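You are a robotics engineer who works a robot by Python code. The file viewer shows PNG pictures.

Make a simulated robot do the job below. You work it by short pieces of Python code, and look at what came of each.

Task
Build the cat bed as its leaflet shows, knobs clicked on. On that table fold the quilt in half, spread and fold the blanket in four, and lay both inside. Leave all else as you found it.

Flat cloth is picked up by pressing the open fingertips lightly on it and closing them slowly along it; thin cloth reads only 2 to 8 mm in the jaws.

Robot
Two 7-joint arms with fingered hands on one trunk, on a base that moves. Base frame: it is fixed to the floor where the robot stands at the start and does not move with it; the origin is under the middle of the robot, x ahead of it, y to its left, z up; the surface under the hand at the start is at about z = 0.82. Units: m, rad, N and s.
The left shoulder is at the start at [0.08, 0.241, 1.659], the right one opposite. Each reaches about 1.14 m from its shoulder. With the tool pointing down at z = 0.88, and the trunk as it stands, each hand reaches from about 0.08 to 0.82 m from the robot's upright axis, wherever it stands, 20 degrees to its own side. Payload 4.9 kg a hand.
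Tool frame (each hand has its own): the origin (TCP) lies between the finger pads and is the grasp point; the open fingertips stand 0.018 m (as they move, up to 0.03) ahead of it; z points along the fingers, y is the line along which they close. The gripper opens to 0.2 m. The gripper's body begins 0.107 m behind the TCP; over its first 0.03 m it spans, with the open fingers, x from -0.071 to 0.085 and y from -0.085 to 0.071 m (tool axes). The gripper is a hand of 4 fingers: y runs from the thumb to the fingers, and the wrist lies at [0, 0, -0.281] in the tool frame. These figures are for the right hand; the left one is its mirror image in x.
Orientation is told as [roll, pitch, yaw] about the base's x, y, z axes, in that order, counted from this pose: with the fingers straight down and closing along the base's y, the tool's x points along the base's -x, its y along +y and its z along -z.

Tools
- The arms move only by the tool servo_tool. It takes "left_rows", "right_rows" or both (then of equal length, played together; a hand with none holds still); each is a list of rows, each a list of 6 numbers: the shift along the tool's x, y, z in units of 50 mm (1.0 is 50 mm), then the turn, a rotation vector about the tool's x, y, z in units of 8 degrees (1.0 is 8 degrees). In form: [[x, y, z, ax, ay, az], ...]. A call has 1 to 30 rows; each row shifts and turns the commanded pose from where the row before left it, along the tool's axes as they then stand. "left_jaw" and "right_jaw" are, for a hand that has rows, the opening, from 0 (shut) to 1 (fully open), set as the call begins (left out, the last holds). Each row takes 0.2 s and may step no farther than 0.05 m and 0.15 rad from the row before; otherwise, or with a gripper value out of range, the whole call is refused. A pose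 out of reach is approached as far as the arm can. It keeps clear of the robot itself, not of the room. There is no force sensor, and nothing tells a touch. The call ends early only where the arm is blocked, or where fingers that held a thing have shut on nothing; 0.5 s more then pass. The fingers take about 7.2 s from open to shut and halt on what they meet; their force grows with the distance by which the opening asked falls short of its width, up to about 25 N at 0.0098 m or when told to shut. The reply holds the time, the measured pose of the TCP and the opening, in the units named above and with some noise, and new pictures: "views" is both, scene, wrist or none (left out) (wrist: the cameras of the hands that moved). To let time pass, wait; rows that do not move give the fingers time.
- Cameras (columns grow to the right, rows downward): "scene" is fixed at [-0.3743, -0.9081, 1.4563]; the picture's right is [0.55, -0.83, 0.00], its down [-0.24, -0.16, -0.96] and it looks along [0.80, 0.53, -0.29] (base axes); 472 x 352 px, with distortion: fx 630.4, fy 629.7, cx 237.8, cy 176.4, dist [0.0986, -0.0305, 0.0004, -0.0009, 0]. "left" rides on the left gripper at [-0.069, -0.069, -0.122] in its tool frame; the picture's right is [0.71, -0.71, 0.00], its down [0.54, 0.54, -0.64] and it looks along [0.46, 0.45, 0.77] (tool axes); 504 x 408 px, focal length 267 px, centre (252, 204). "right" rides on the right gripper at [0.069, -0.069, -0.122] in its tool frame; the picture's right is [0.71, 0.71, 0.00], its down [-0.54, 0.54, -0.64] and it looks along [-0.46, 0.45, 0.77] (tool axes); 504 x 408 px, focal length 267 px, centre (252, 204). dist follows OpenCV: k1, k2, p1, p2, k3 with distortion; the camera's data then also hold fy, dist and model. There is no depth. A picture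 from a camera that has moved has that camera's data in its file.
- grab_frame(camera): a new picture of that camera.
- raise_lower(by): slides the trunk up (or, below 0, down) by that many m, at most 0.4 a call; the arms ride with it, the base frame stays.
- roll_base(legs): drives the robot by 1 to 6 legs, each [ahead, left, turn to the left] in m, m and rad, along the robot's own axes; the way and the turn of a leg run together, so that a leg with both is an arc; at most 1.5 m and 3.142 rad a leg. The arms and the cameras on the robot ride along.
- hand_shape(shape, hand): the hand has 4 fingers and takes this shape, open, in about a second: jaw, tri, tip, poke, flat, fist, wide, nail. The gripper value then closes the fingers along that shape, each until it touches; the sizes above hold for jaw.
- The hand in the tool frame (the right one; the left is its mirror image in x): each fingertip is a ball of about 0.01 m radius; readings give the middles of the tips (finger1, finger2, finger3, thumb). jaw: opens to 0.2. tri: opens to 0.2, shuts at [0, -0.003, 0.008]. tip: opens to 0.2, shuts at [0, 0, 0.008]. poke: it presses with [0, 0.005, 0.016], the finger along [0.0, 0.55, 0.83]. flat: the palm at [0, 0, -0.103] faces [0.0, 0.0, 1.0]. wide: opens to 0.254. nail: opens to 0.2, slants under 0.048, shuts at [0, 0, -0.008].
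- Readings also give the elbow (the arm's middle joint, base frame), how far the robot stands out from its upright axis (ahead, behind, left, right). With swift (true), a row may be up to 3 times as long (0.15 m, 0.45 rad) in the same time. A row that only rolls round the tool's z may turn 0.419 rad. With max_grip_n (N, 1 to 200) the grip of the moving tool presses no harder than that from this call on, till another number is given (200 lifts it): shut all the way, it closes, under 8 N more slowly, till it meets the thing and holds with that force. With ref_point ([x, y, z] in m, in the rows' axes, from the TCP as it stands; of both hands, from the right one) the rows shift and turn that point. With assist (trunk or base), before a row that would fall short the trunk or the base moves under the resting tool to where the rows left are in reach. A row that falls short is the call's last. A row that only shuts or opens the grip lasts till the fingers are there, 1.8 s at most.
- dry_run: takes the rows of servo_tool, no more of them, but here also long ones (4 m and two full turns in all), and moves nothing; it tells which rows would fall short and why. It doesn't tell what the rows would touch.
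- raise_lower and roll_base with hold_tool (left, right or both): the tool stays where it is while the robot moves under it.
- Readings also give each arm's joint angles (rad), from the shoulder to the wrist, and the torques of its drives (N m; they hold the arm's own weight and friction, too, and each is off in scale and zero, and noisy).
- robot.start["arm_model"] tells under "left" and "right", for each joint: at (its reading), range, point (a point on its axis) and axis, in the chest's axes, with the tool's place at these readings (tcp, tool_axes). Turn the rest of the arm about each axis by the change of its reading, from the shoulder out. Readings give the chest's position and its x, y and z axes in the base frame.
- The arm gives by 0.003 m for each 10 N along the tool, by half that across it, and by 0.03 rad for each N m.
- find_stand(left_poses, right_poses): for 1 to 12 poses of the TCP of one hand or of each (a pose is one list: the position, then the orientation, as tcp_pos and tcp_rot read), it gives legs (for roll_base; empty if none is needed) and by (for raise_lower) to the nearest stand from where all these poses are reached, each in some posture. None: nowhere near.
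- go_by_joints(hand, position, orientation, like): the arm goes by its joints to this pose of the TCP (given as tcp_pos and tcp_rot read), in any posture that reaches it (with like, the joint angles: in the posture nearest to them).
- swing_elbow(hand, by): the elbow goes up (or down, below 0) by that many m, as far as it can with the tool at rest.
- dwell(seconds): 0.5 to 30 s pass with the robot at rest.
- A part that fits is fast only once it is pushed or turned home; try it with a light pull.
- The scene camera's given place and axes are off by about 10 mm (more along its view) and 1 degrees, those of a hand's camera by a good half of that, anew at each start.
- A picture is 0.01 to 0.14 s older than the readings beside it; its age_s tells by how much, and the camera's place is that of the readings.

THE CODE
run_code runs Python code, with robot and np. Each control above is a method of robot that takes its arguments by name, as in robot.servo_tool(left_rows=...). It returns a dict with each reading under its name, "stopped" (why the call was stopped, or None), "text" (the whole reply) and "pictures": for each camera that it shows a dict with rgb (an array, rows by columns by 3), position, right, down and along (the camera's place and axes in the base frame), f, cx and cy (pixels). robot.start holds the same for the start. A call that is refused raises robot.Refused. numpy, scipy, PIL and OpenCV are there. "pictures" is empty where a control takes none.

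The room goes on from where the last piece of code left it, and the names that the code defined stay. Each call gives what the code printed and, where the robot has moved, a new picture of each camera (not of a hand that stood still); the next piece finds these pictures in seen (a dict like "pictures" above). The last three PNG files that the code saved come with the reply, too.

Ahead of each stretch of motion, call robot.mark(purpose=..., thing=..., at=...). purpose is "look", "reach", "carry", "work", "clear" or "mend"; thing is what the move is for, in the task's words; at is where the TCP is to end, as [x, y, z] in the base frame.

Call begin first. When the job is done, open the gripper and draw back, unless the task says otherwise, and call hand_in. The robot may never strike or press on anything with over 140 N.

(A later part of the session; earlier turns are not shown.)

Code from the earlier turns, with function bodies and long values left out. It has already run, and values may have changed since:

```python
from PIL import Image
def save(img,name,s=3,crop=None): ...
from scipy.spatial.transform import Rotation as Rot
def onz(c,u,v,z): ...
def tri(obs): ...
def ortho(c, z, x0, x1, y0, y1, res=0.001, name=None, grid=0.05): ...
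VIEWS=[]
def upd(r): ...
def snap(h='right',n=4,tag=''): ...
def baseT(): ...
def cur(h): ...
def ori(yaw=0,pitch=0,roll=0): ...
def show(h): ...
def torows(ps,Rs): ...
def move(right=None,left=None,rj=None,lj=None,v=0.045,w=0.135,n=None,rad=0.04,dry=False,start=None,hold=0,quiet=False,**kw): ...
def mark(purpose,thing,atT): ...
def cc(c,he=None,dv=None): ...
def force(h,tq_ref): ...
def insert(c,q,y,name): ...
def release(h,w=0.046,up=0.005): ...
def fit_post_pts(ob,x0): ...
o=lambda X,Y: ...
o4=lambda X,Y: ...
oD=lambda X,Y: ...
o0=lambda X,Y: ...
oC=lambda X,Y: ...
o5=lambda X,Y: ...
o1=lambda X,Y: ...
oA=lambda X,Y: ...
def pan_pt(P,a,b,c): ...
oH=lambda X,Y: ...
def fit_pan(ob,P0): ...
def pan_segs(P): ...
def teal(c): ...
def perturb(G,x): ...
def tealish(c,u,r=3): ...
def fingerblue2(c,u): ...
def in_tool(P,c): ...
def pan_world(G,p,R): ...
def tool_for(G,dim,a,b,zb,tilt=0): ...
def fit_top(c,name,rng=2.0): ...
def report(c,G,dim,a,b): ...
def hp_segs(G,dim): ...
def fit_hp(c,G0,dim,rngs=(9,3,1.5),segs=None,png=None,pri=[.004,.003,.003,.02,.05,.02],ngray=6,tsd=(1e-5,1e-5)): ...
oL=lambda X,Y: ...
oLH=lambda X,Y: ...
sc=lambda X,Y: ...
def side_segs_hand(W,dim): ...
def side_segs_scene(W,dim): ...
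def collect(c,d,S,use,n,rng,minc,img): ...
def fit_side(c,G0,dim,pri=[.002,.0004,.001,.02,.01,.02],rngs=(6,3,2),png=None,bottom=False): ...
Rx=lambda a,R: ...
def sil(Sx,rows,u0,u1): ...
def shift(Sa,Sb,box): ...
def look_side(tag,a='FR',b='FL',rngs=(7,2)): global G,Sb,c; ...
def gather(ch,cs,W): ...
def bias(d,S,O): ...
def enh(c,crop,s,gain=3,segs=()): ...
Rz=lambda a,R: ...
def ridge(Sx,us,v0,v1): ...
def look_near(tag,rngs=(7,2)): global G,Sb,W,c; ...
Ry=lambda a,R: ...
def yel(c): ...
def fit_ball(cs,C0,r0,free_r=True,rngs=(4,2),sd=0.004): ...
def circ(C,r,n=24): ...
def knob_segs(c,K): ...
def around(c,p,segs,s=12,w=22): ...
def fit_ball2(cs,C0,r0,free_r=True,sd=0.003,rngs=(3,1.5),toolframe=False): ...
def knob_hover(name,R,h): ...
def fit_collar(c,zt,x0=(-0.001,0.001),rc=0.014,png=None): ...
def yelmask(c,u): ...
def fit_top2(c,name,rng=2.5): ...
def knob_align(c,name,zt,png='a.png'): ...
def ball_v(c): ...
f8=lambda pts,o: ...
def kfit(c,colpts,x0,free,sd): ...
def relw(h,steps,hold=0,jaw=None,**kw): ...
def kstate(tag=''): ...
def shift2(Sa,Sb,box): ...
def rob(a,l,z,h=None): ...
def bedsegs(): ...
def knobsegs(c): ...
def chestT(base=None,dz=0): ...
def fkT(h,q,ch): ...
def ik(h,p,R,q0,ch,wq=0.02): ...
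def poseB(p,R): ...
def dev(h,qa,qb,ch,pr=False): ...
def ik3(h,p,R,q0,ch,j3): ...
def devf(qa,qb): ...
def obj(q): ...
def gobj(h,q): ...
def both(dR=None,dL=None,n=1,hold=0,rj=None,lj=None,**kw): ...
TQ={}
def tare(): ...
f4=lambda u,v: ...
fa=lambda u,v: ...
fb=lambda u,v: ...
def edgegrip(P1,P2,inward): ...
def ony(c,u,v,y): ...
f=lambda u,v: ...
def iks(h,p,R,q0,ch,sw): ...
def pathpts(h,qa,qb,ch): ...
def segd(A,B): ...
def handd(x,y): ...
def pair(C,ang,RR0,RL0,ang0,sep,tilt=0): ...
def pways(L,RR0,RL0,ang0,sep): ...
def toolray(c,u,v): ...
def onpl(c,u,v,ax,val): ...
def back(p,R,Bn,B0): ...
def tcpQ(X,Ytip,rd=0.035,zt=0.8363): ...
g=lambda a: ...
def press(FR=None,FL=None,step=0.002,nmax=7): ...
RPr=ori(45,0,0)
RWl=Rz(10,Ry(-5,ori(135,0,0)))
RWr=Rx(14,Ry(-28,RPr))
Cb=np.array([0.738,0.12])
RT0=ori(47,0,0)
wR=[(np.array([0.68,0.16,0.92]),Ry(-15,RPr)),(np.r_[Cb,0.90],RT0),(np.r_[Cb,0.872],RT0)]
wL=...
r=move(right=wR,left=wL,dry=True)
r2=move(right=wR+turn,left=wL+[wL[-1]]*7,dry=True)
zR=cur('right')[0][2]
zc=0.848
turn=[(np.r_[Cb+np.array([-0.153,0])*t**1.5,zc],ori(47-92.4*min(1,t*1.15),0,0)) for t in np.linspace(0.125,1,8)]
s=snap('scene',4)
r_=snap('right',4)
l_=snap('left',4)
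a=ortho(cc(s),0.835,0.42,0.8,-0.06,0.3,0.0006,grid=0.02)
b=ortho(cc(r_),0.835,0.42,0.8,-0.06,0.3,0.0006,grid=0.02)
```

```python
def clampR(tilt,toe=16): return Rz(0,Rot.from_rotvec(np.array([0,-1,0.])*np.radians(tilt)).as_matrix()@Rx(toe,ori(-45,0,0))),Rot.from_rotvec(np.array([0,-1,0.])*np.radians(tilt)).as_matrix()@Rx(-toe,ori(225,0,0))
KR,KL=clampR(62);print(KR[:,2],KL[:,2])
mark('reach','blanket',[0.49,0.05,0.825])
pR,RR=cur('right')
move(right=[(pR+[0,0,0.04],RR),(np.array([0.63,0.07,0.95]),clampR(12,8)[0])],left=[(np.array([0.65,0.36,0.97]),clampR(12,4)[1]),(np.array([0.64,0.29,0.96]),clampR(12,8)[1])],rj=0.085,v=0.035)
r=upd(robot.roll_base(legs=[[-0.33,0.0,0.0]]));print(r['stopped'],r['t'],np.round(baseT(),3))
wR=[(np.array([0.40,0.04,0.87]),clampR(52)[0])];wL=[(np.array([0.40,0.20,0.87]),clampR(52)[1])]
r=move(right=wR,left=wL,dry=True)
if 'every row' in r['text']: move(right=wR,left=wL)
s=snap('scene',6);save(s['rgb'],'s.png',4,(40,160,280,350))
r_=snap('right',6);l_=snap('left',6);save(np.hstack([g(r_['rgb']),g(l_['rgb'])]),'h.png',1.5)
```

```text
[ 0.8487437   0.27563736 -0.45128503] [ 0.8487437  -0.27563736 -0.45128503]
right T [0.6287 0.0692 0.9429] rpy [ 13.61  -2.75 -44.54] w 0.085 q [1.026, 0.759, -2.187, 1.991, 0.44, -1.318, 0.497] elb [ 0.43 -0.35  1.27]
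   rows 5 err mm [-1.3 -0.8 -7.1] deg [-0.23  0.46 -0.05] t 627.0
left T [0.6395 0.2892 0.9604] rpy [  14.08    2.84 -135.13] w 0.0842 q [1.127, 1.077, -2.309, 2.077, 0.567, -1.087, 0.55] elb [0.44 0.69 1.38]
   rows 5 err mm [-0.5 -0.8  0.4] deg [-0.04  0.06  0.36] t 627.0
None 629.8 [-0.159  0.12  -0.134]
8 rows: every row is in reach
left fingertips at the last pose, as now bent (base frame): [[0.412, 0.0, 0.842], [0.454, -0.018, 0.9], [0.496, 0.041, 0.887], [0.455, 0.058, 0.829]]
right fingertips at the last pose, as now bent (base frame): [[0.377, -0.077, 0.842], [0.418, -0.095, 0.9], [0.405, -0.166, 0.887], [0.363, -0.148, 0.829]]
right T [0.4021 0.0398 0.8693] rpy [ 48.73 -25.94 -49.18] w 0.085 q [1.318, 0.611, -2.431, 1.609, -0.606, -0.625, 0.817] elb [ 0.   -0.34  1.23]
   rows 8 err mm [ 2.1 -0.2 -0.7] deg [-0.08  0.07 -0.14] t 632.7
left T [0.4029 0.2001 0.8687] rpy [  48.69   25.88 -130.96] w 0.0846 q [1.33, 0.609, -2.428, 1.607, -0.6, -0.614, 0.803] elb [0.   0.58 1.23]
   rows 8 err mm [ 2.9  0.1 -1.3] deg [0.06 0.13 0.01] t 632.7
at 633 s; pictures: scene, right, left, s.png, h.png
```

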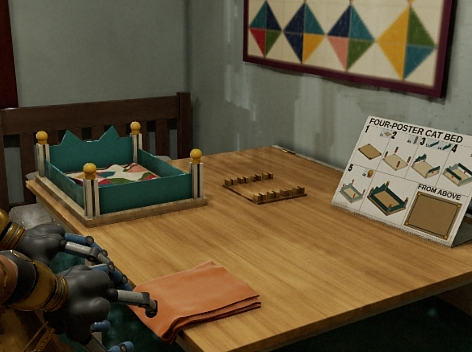

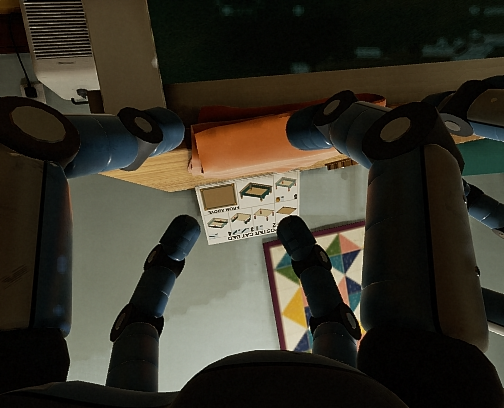

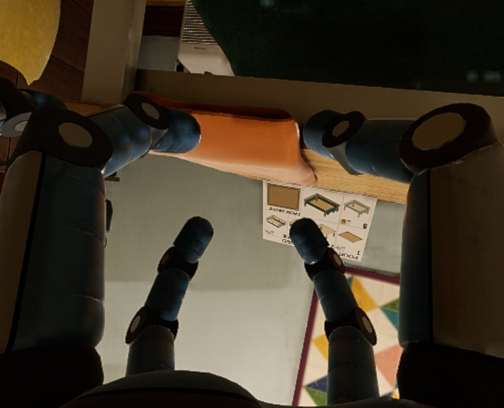

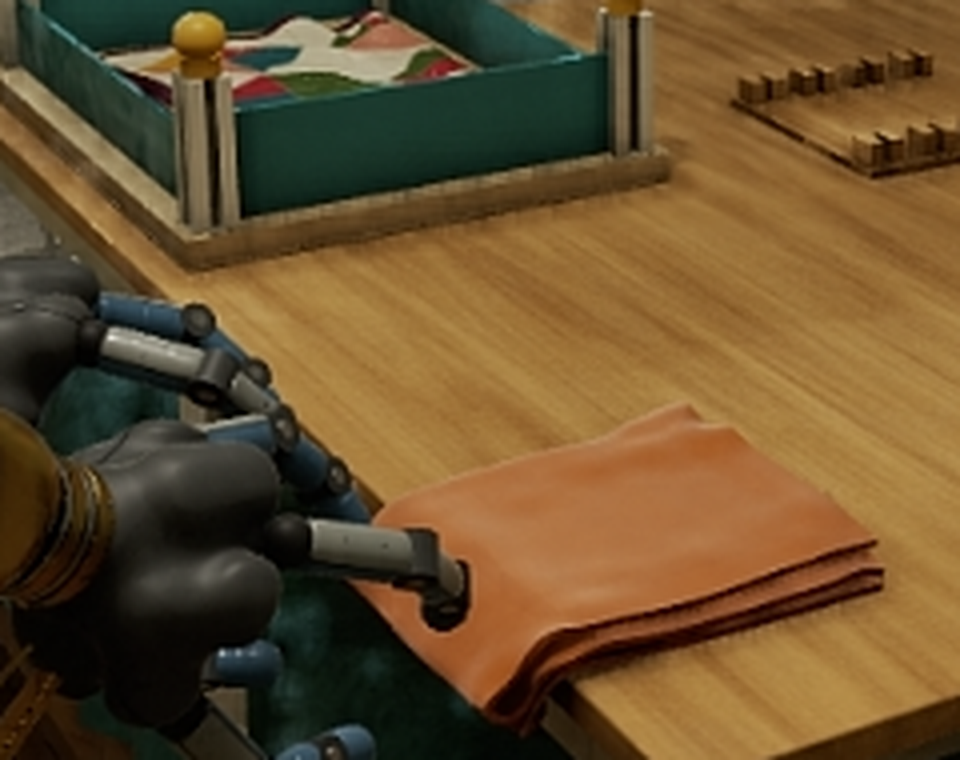

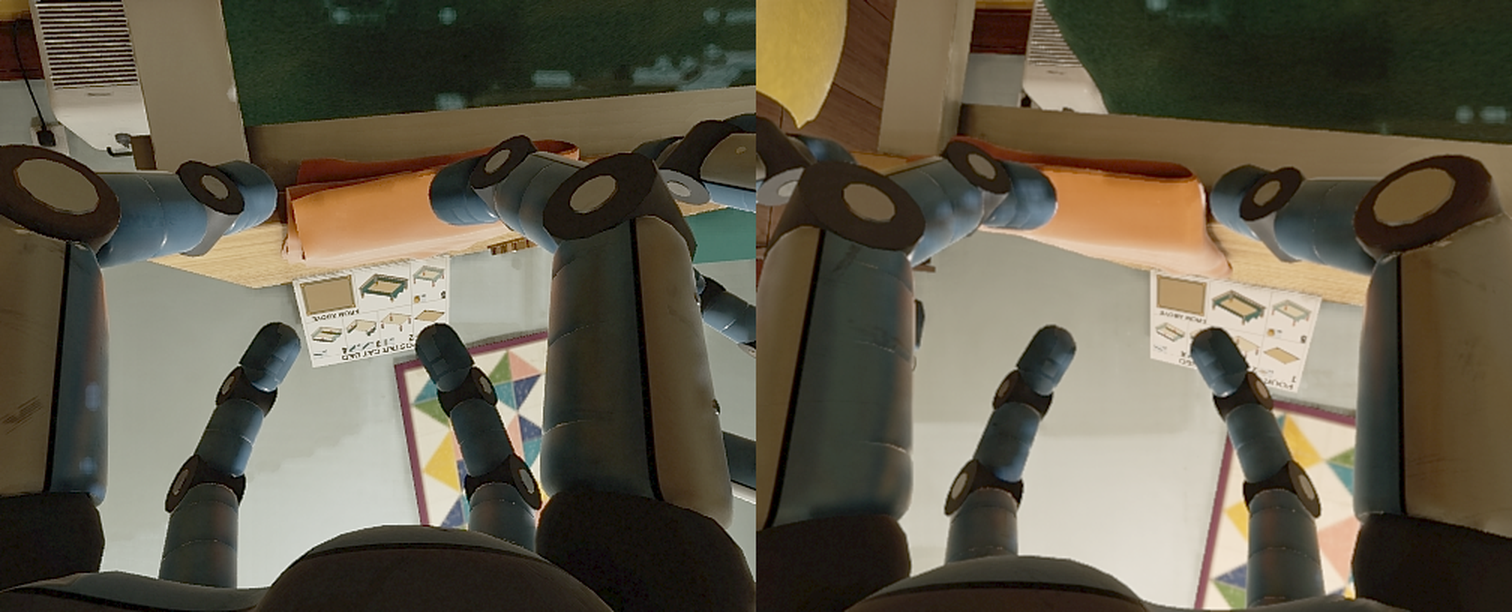

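```python
S,R_,L_=cc(s),cc(r_),cc(l_)
save(np.vstack([g(r_['rgb'])[80:190,165:405],g(l_['rgb'])[80:190,95:335]]),'h.png',5)
print('low right',tri([(S,170.7,343.3),(R_,201,108)]));print('up right',tri([(S,159.5,336),(R_,193,129)]))
print('left low',tri([(R_,383,96),(L_,284,109)]));print('left up',tri([(R_,386,104),(L_,298,121)]))
print('table edge',[onz(S,40+u/4-.4,160+v/4-.4,0.821).round(4).tolist() for u,v in((575,682),(655,758),(190,272))])
print(R_['position'],L_['position'])
```

```text
low right (array([0.49878577, 0.0385815 , 0.78702878]), [0.0014, 0.0014])
up right (array([0.47052306, 0.02777356, 0.81447495]), [0.0041, 0.0041])
left low (array([0.46123636, 0.2011137 , 0.80053465]), [0.0026, 0.0026])
left up (array([0.47194418, 0.21247574, 0.80543672]), [0.0025, 0.0025])
table edge [[0.5177, 0.0207, 0.821], [0.5192, -0.0572, 0.821], [0.5357, 0.6313, 0.821]]
[0.24763687 0.01373036 0.86568325] [0.2504739  0.23373583 0.8645    ]
at 633 s; pictures: h.png
```

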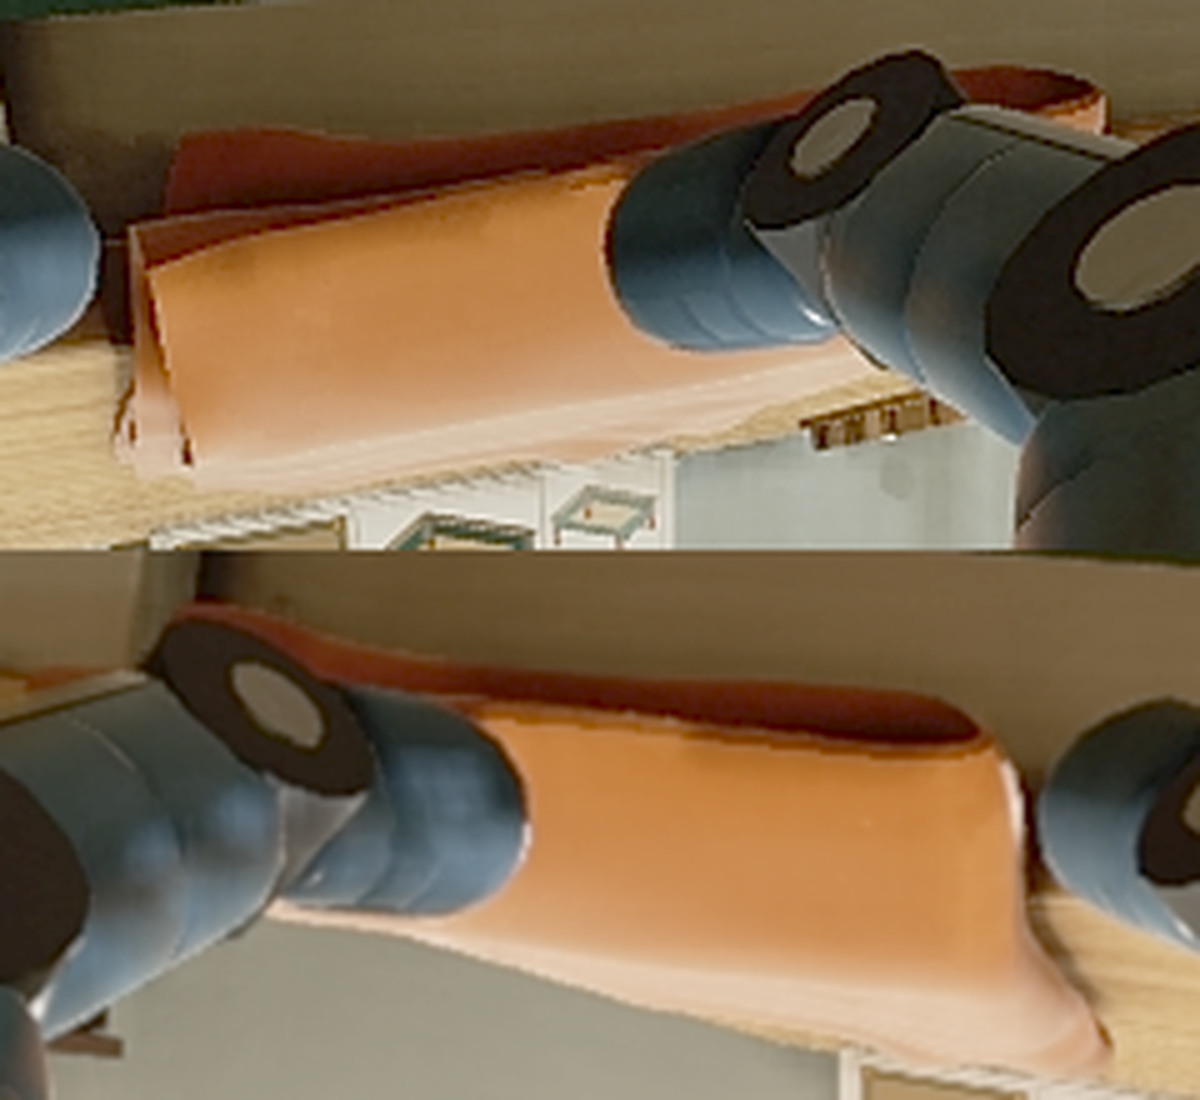

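```python
def tipsT(h,p,R,op):
    r=op/2+0.01;return np.array([p+R@np.array(v) for v in([r,0,.008],[0,r,.008],[-r,0,.008],[0,-r,.008])])
KL=clampR(70,20)[1];KR=clampR(72,8)[0]
a0=np.array([0.435,0.195,0.812]);a1=np.array([0.484,0.185,0.812]);a2=np.array([0.484,0.186,0.842])
for p in(a1,a2):print(tipsT('left',p,KL,0.09).round(3).tolist())
print(tipsT('left',np.array([0.487,0.19,0.826]),KL,0.022).round(3).tolist())
b0=np.array([0.425,0.025,0.815])
r=move(left=[(a0,KL),(a1,KL),(a2,KL)],right=[(b0,KR)]*3,dry=True,v=0.03,rad=0.01)
```

```text
[[0.517, 0.219, 0.841], [0.492, 0.146, 0.851], [0.465, 0.146, 0.777], [0.49, 0.219, 0.768]]
[[0.517, 0.22, 0.871], [0.492, 0.147, 0.881], [0.465, 0.147, 0.807], [0.49, 0.22, 0.798]]
[[0.504, 0.201, 0.836], [0.494, 0.173, 0.839], [0.484, 0.173, 0.811], [0.494, 0.201, 0.808]]
8 rows: every row is in reach
left fingertips at the last pose, as now bent (base frame): [[0.488, -0.048, 0.81], [0.511, -0.058, 0.879], [0.56, -0.004, 0.87], [0.537, 0.006, 0.801]]
right fingertips at the last pose, as now bent (base frame): [[0.407, -0.106, 0.779], [0.427, -0.115, 0.849], [0.408, -0.186, 0.846], [0.387, -0.177, 0.776]]
at 633 s; pictures: scene
```

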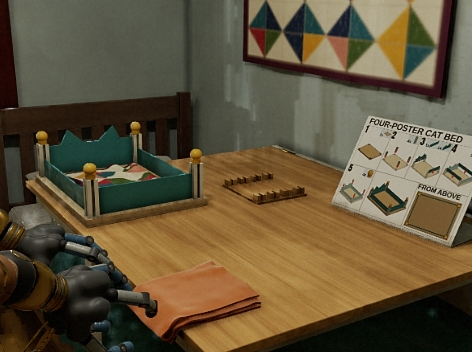

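```python
KL0=clampR(70,0)[1]
a0=np.array([0.44,0.18,0.819]);a1=np.array([0.501,0.168,0.819]);a2=np.array([0.498,0.168,0.852]);b0=np.array([0.42,-0.005,0.82])
print(tipsT('left',a1,KL0,0.105).round(3).tolist(),tipsT('left',a2,KL0,0.105).round(3).tolist())
wL=[(a0,KL0),(a1,KL0)];wR=[(b0,KR)]*2
r=move(left=wL+[(a2,KL0)],right=wR+[(b0,KR)],dry=True,v=0.025,rad=0.01)
if 'every row' in r['text']:
    mark('reach','blanket',[0.487,0.19,0.826]);move(left=wL,right=wR,v=0.025,rad=0.01,lj=0.105)
s=snap('scene',6);save(s['rgb'],'s.png',4,(40,160,280,350))
r_=snap('right',6);l_=snap('left',6);save(np.hstack([g(r_['rgb']),g(l_['rgb'])]),'h.png',1.5)
```

```text
[[0.524, 0.212, 0.858], [0.524, 0.124, 0.858], [0.493, 0.124, 0.775], [0.493, 0.212, 0.775]] [[0.521, 0.212, 0.891], [0.521, 0.124, 0.891], [0.49, 0.124, 0.808], [0.49, 0.212, 0.808]]
9 rows: every row is in reach
left fingertips at the last pose, as now bent (base frame): [[0.505, -0.074, 0.815], [0.528, -0.084, 0.884], [0.557, -0.017, 0.884], [0.534, -0.007, 0.815]]
right fingertips at the last pose, as now bent (base frame): [[0.39, -0.132, 0.784], [0.411, -0.141, 0.854], [0.391, -0.211, 0.85], [0.37, -0.202, 0.78]]
right T [ 0.4199 -0.0048  0.82  ] rpy [ 66.7  -39.82 -65.89] w 0.085 q [1.374, 0.415, -2.449, 1.178, -1.532, -0.737, 1.517] elb [-0.03 -0.26  1.19]
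   rows 8 err mm [-0.1  0.2 -0. ] deg [ 0.19 -0.11  0.23] t 635.7
left T [0.5006 0.1682 0.8188] rpy [  62.17   41.57 -109.47] w 0.1041 q [1.529, -0.106, -1.855, 0.955, -2.136, -0.408, 1.412] elb [-0.04  0.3   1.17]
   rows 8 err mm [-0.4  0.2 -0.2] deg [ 0.08  0.45 -0.19] t 635.7
at 636 s; pictures: scene, right, left, s.png, h.png
```

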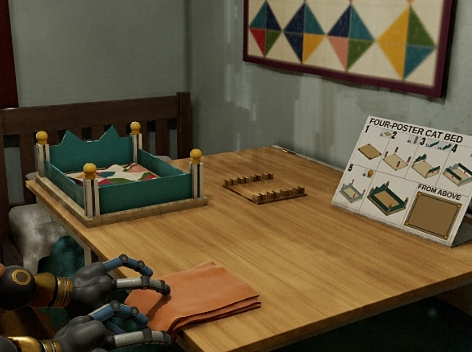

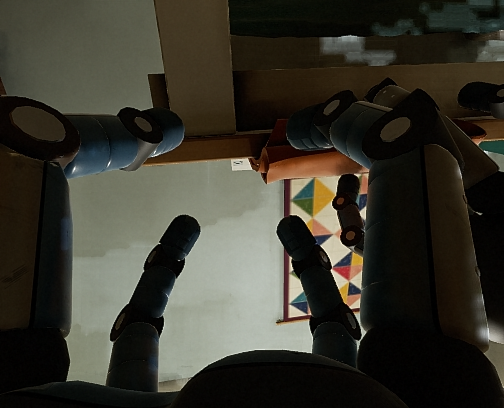

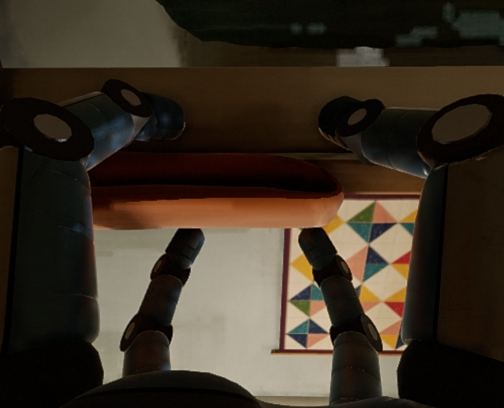

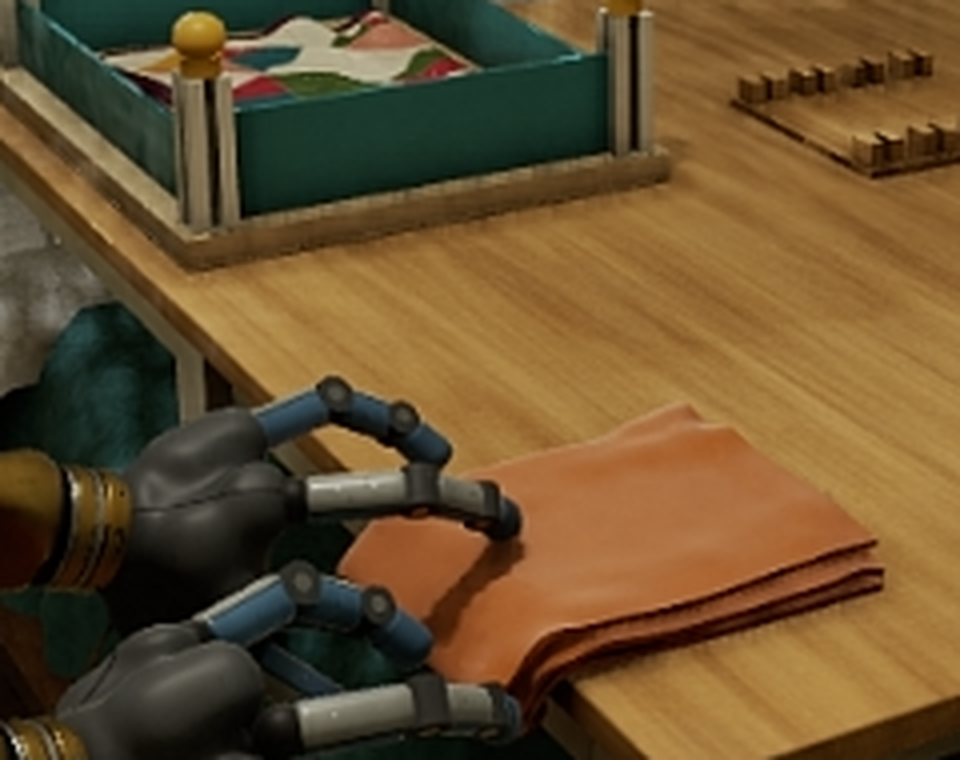

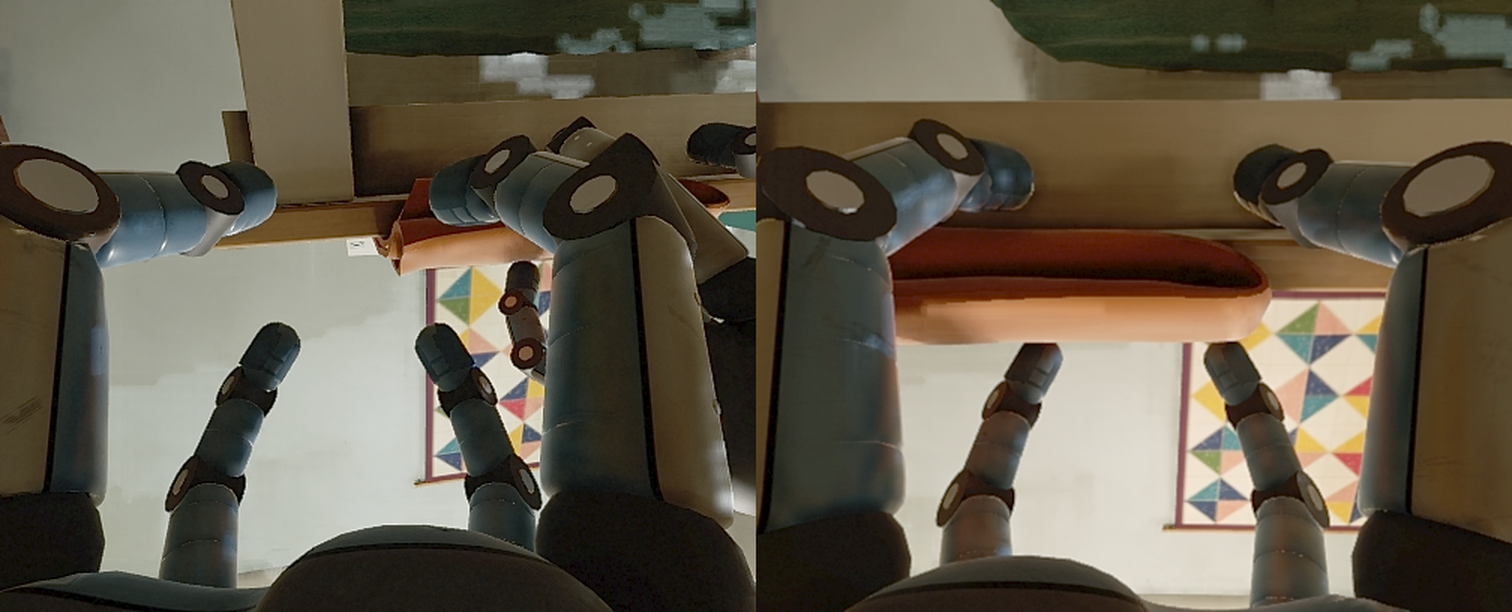

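```python
a15=np.array([0.501,0.162,0.83]);a2=np.array([0.496,0.161,0.852])
r=move(left=[(a15,KL0),(a2,KL0)],dry=True,v=0.01,rad=0.005)
if 'every row' in r['text']: move(left=[(a15,KL0),(a2,KL0)],v=0.01,rad=0.005)
s=snap('scene',6);save(s['rgb'],'s.png',4,(40,160,280,350))
r_=snap('right',6);l_=snap('left',6);save(np.hstack([g(r_['rgb']),g(l_['rgb'])]),'h.png',1.5)
```

```text
5 rows: every row is in reach
left fingertips at the last pose, as now bent (base frame): [[0.496, -0.086, 0.809], [0.523, -0.097, 0.892], [0.557, -0.017, 0.891], [0.53, -0.005, 0.809]]
left T [0.4961 0.1601 0.8521] rpy [  62.93   41.21 -109.02] w 0.1041 q [1.199, 0.073, -1.862, 1.114, -1.552, -0.578, 1.117] elb [-0.04  0.37  1.17]
   rows 5 err mm [ 0.1 -0.9  0.1] deg [-0.44  0.02 -0.25] t 637.6
at 638 s; pictures: scene, left, s.png, h.png
```

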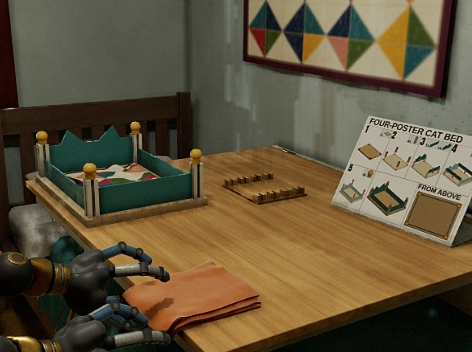

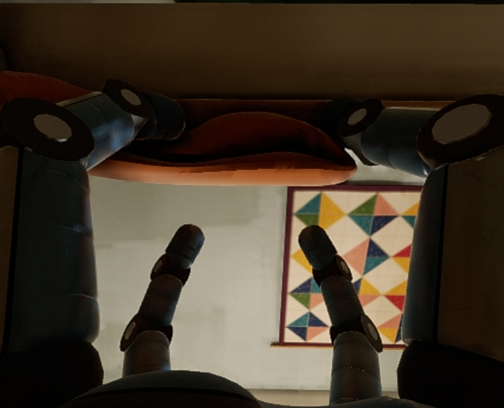

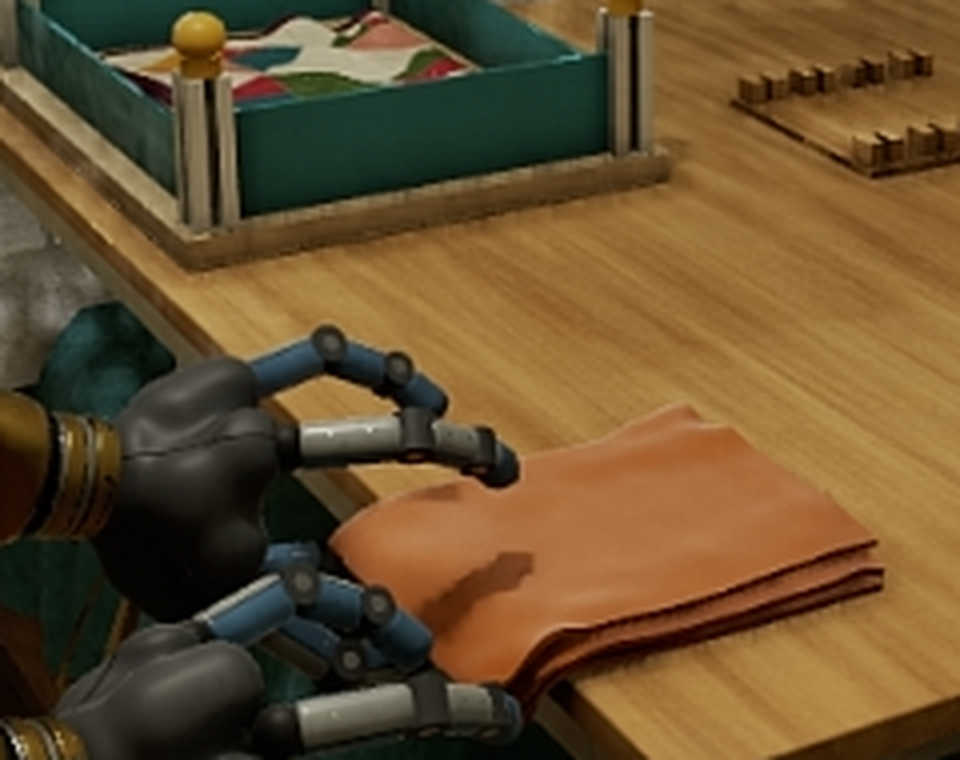

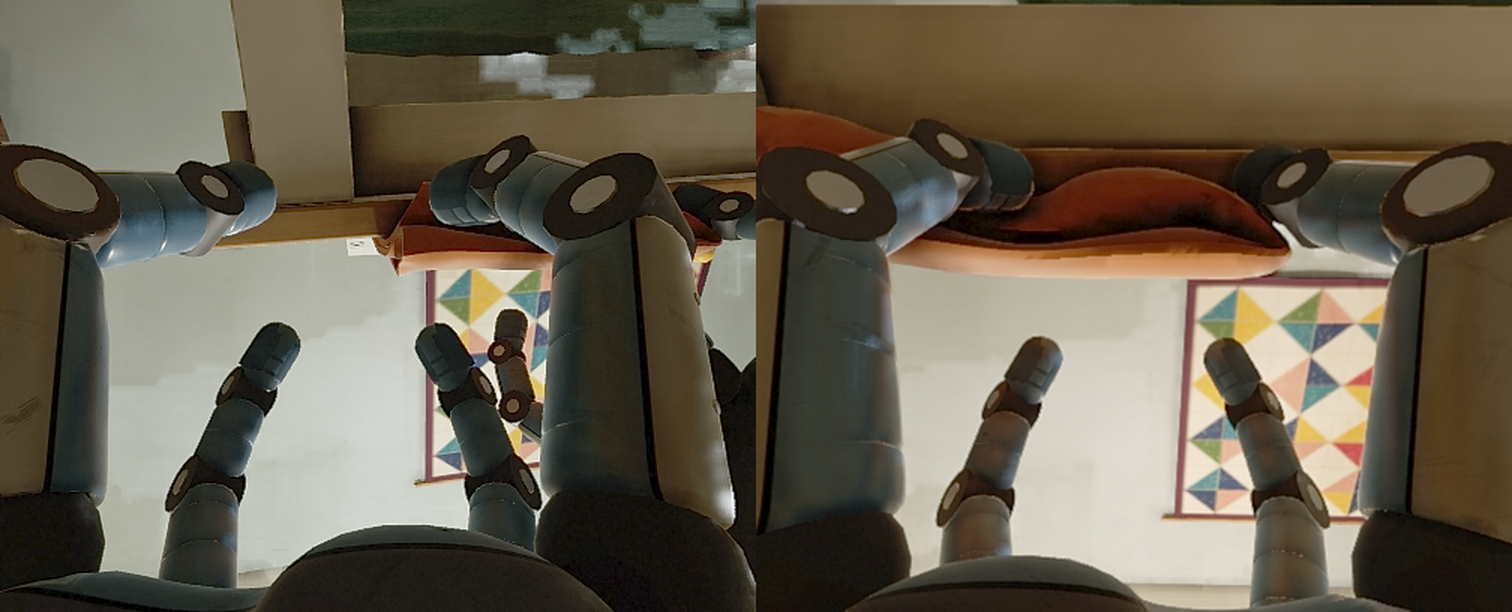

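```python
KL=clampR(70,20)[1];a3=np.array([0.488,0.188,0.827])
def linrows(h,p1,R1,n):
    p0,R0=cur(h);rv=Rot.from_matrix(R1@R0.T).as_rotvec();ts=np.linspace(0,1,n+1)
    return torows(np.array([p0+(p1-p0)*t for t in ts]),np.array([Rot.from_rotvec(rv*t).as_matrix()@R0 for t in ts]))
rows=linrows('left',a3,KL,15);print(len(rows));r=robot.dry_run(left_rows=rows);print(r['text'][:200])
if 'every row' in r['text']:
    r=upd(robot.servo_tool(left_rows=rows+[[0.]*6]*4,left_jaw=0.0));print(r['stopped'],r['left_fingertips']);show('left')
s=snap('scene',6);save(s['rgb'],'s.png',4,(40,160,280,350))
r_=snap('right',6);l_=snap('left',6);save(np.hstack([g(r_['rgb']),g(l_['rgb'])]),'h.png',1.5)
```

```text
15
every row is in reach
left fingertips at the last pose, as now bent (base frame): [[0.486, -0.051, 0.789], [0.513, -0.063, 0.872], [0.571, 0.002, 0.862], [0.544, 0.014, 0.779]]
None [[-0.0161, -0.0021, 0.0082], [0.0034, 0.0171, 0.0086], [0.0184, 0.0025, 0.0068], [-0.0002, -0.0163, 0.0083]]
left T [0.4882 0.1893 0.8295] rpy [  67.08   36.   -124.53] w 0.0148 q [1.016, 0.447, -2.135, 1.068, -1.653, -0.545, 1.726] elb [0.04 0.49 1.2 ]
at 642 s; pictures: scene, left, s.png, h.png
```

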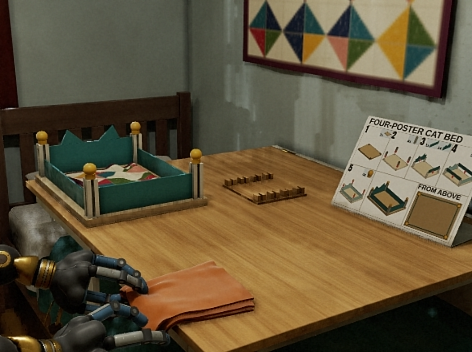

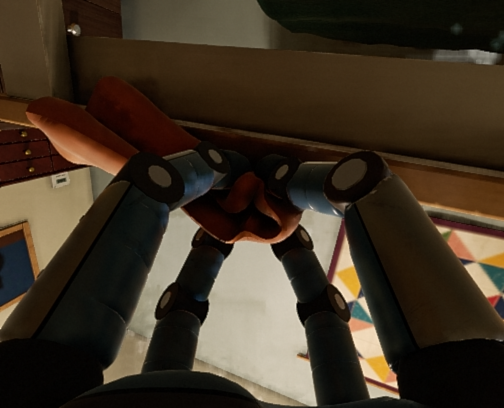

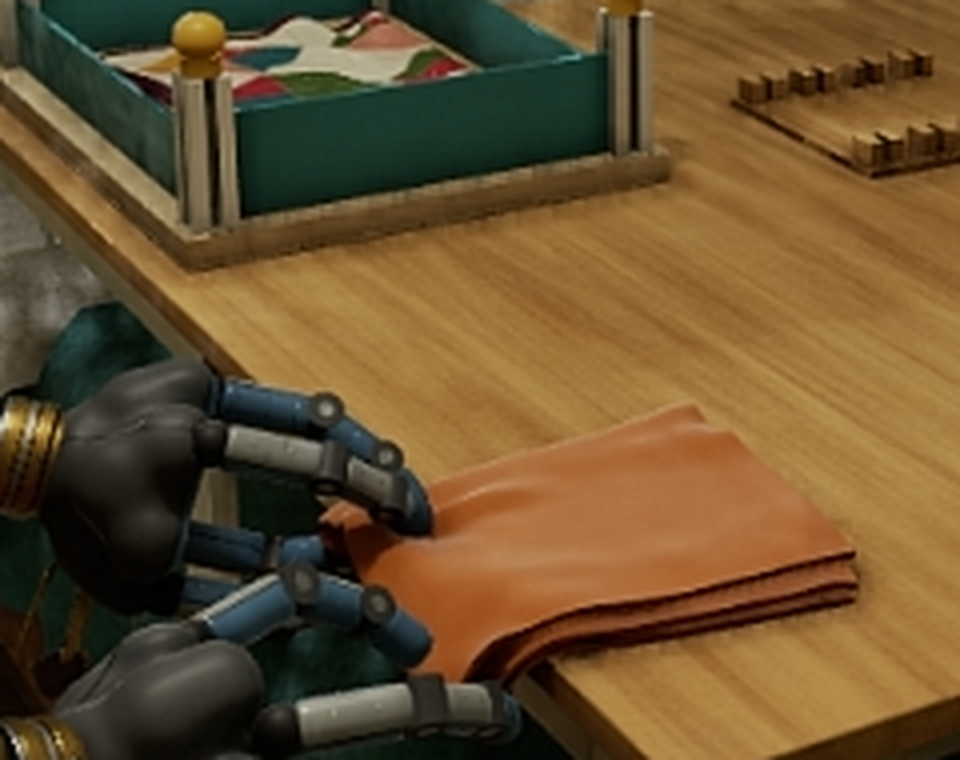

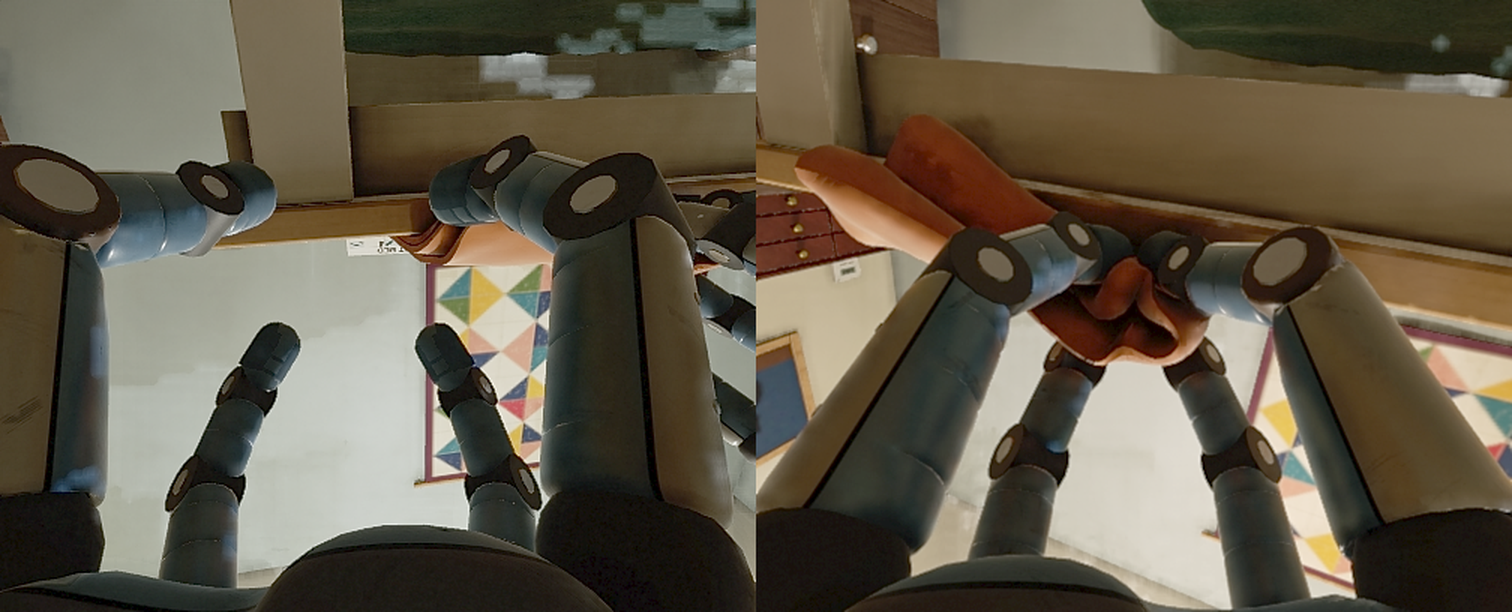

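```python
L_=cc(l_);S=cc(s)
for nm,uv in(('low',(103,77)),('low side',(87,110)),('up',(28,108)),('up low',(48,97))):
    print(nm,[ony(L_,*uv,y).round(3).tolist() for y in(0.04,0.05,0.06,0.07)])
print([onz(S,40+u/4-.4,160+v/4-.4,0.823).round(3).tolist() for u,v in((555,660),(858,602))])
print([onz(cc(r_),262,156,z).round(3).tolist() for z in(0.822,0.826)])
```

```text
low [[0.535, 0.04, 0.773], [0.525, 0.05, 0.774], [0.515, 0.06, 0.774], [0.505, 0.07, 0.774]]
low side [[0.516, 0.04, 0.799], [0.507, 0.05, 0.798], [0.499, 0.06, 0.796], [0.49, 0.07, 0.795]]
up [[0.473, 0.04, 0.798], [0.467, 0.05, 0.796], [0.46, 0.06, 0.795], [0.453, 0.07, 0.794]]
up low [[0.487, 0.04, 0.79], [0.48, 0.05, 0.79], [0.472, 0.06, 0.789], [0.465, 0.07, 0.788]]
[[0.517, 0.041, 0.823], [0.677, 0.012, 0.823]]
[[0.529, 0.031, 0.822], [0.547, 0.034, 0.826]]
at 642 s; pictures: none, as the robot has not moved
```

```python
Ls=[c for c in VIEWS if c['hand']=='left'][-4:];Rs=[c for c in VIEWS if c['hand']=='right'][-4:]
for c in Ls: print(cc(c)['position'].round(3))
def rayXZ(c,u,v):
    d=cc(c);w=d['right']*(u-d['cx'])/d['f']+d['down']*(v-d['cy'])/d['f']+d['along'];return d['position'][[0,2]],w[[0,2]]
def meet(L):
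    A=[];b=[]
    for c,u,v in L:
        o,w=rayXZ(c,u,v);n=np.array([-w[1],w[0]])/np.linalg.norm(w);A.append(n);b.append(n@o)
    x=np.linalg.lstsq(np.array(A),np.array(b),rcond=None)[0];return x.round(4),(np.array(A)@x-b).round(4)
print('apron bottom',meet([(Ls[0],400,87),(Ls[1],250,67),(Ls[2],250,3)]))
print('slab top',meet([(Ls[1],380,194),(Ls[0],345,160)]))
print('slab bottom',meet([(Ls[1],380,165),(Ls[2],250,99)]))
for c,u,v in((Ls[1],380,165),(Ls[2],250,99),(Ls[1],380,194)):
    o,w=rayXZ(c,u,v);print('at X=0.51',(o+w*(0.51-o[0])/w[0]).round(4))
save(g(Ls[3]['rgb']),'h.png',5,(0,50,250,220))
```

```text
[0.25  0.234 0.864]
[0.352 0.169 0.77 ]
[0.348 0.16  0.802]
[0.347 0.23  0.776]
apron bottom (array([0.5237, 0.7477]), array([ 0.0006,  0.0004, -0.001 ]))
slab top (array([0.5162, 0.8218]), array([0., 0.]))
slab bottom (array([0.4945, 0.7987]), array([0., 0.]))
at X=0.51 [0.51   0.8018]
at X=0.51 [0.51   0.7983]
at X=0.51 [0.51   0.8199]
at 642 s; pictures: h.png
```

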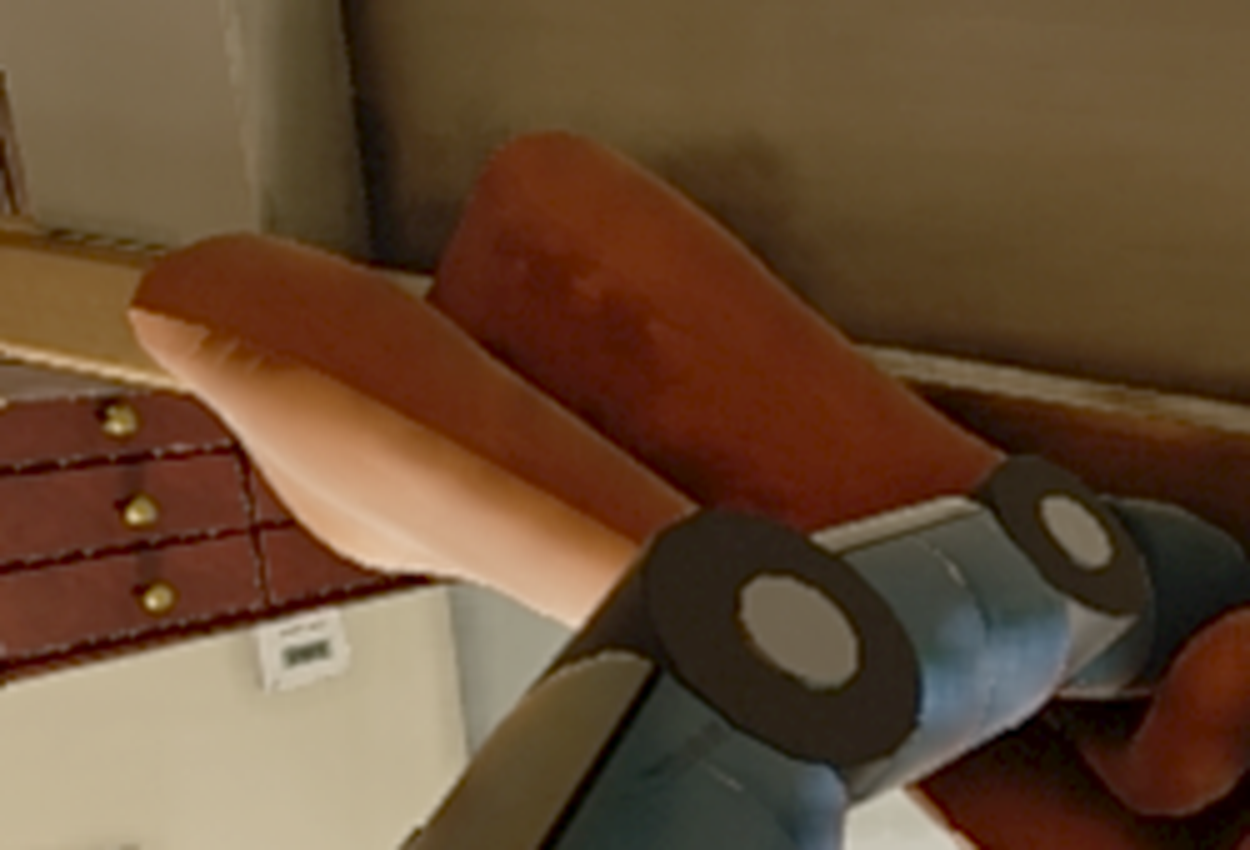

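```python
KR0=clampR(70,0)[0];op=0.13
T0=tipsT('right',np.zeros(3),KR0,op);k=np.argmin(T0[:,2]-T0[:,1]);off=T0[k];print(off)
path=[[0.46,0.098,0.762],[0.508,0.10,0.762],[0.508,0.10,0.774],[0.497,0.098,0.788],[0.491,0.095,0.80],[0.491,0.092,0.81]]
W=[(np.array(p)-off,KR0) for p in path]
r=move(right=W,dry=True,v=0.02,rad=0.004)
if 'every row' in r['text']:
    mark('reach','blanket',[0.488,0.075,0.827]);move(right=W[:2],v=0.015,rad=0.01,rj=op)
s=snap('scene',6);save(s['rgb'],'s.png',4,(40,160,280,350))
r_=snap('right',6);l_=snap('left',6);save(np.hstack([g(r_['rgb']),g(l_['rgb'])]),'h.png',1.5)
```

```text
[-0.01062082  0.05303301 -0.05257089]
11 rows: every row is in reach
right fingertips at the last pose, as now bent (base frame): [[0.486, -0.127, 0.825], [0.509, -0.137, 0.894], [0.48, -0.204, 0.894], [0.456, -0.194, 0.825]]
right T [0.5189 0.0479 0.8148] rpy [ 61.78 -41.46 -70.79] w 0.1299 q [1.686, -0.145, -1.881, 0.92, -2.367, -0.346, 1.553] elb [-0.03 -0.05  1.17]
   rows 10 err mm [0.3 0.9 0.2] deg [-0.07  0.75 -0.32] t 644.5
at 645 s; pictures: scene, right, s.png, h.png
```

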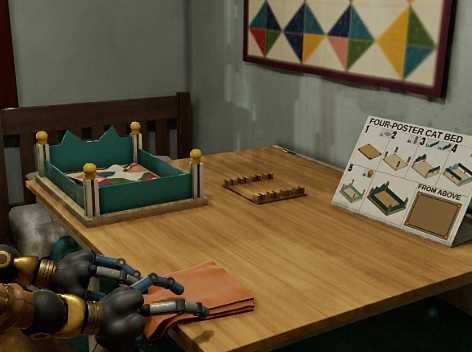

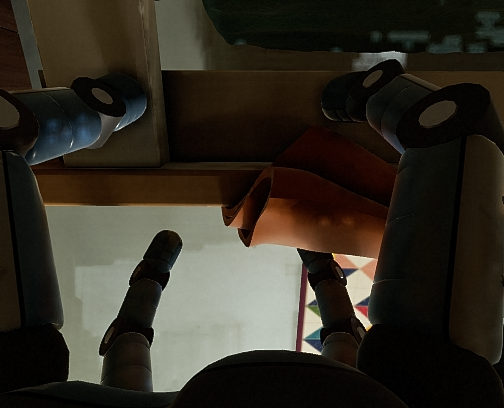

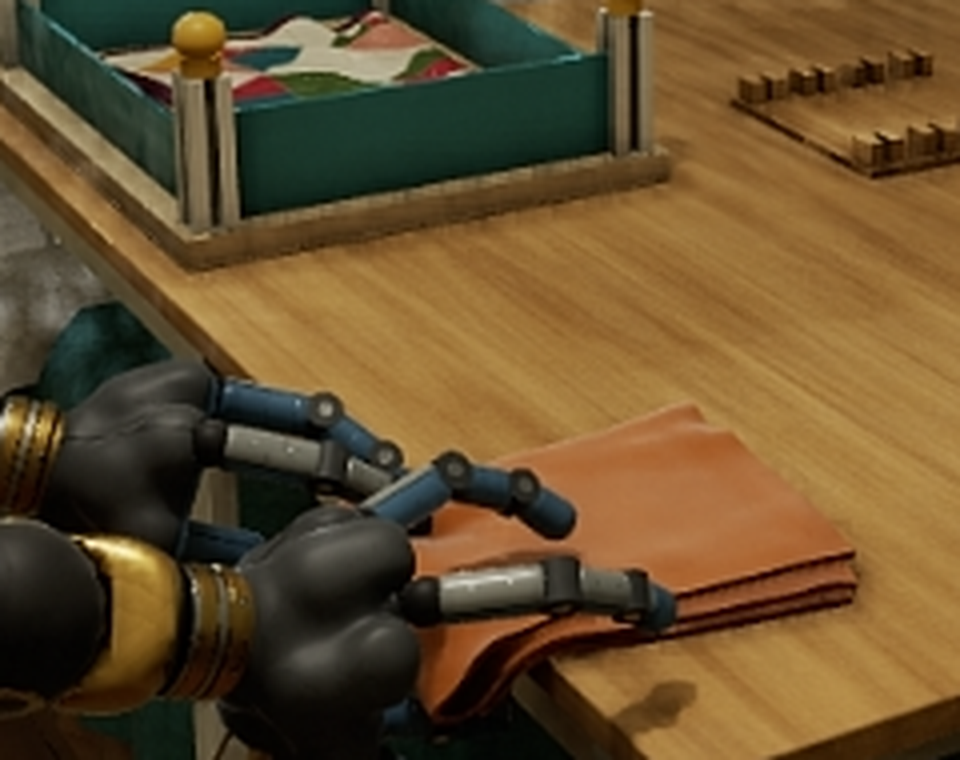

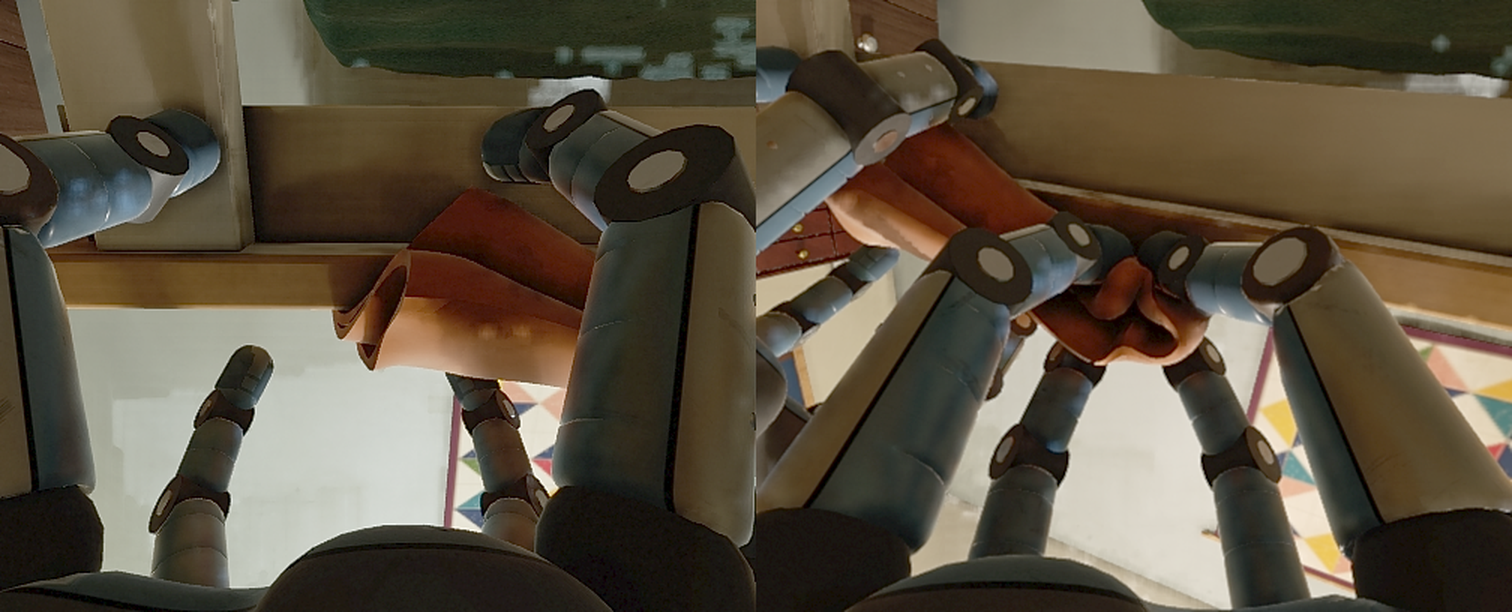

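```python
print(tri([(cc(r_),314,126),(L_,103,77)]),tri([(cc(r_),270,167),(L_,48,97)]))
move(right=W[2:],v=0.009,rad=0.004)
s=snap('scene',6);save(s['rgb'],'s.png',4,(40,160,280,350))
r_=snap('right',6);l_=snap('left',6);save(np.hstack([g(r_['rgb']),g(l_['rgb'])]),'h.png',1.5)
```

```text
(array([0.49137906, 0.08384091, 0.7736589 ]), [0.0004, 0.0004]) (array([0.47013048, 0.06345054, 0.78787124]), [0.0008, 0.0008])
right T [0.501  0.0375 0.8608] rpy [ 63.49 -41.68 -71.09] w 0.1299 q [1.3, 0.194, -2.054, 1.18, -1.429, -0.616, 1.114] elb [-0.03 -0.18  1.17]
   rows 8 err mm [-0.6 -1.5 -1.8] deg [ 0.14 -0.52  0.51] t 646.8
at 647 s; pictures: scene, right, s.png, h.png
```

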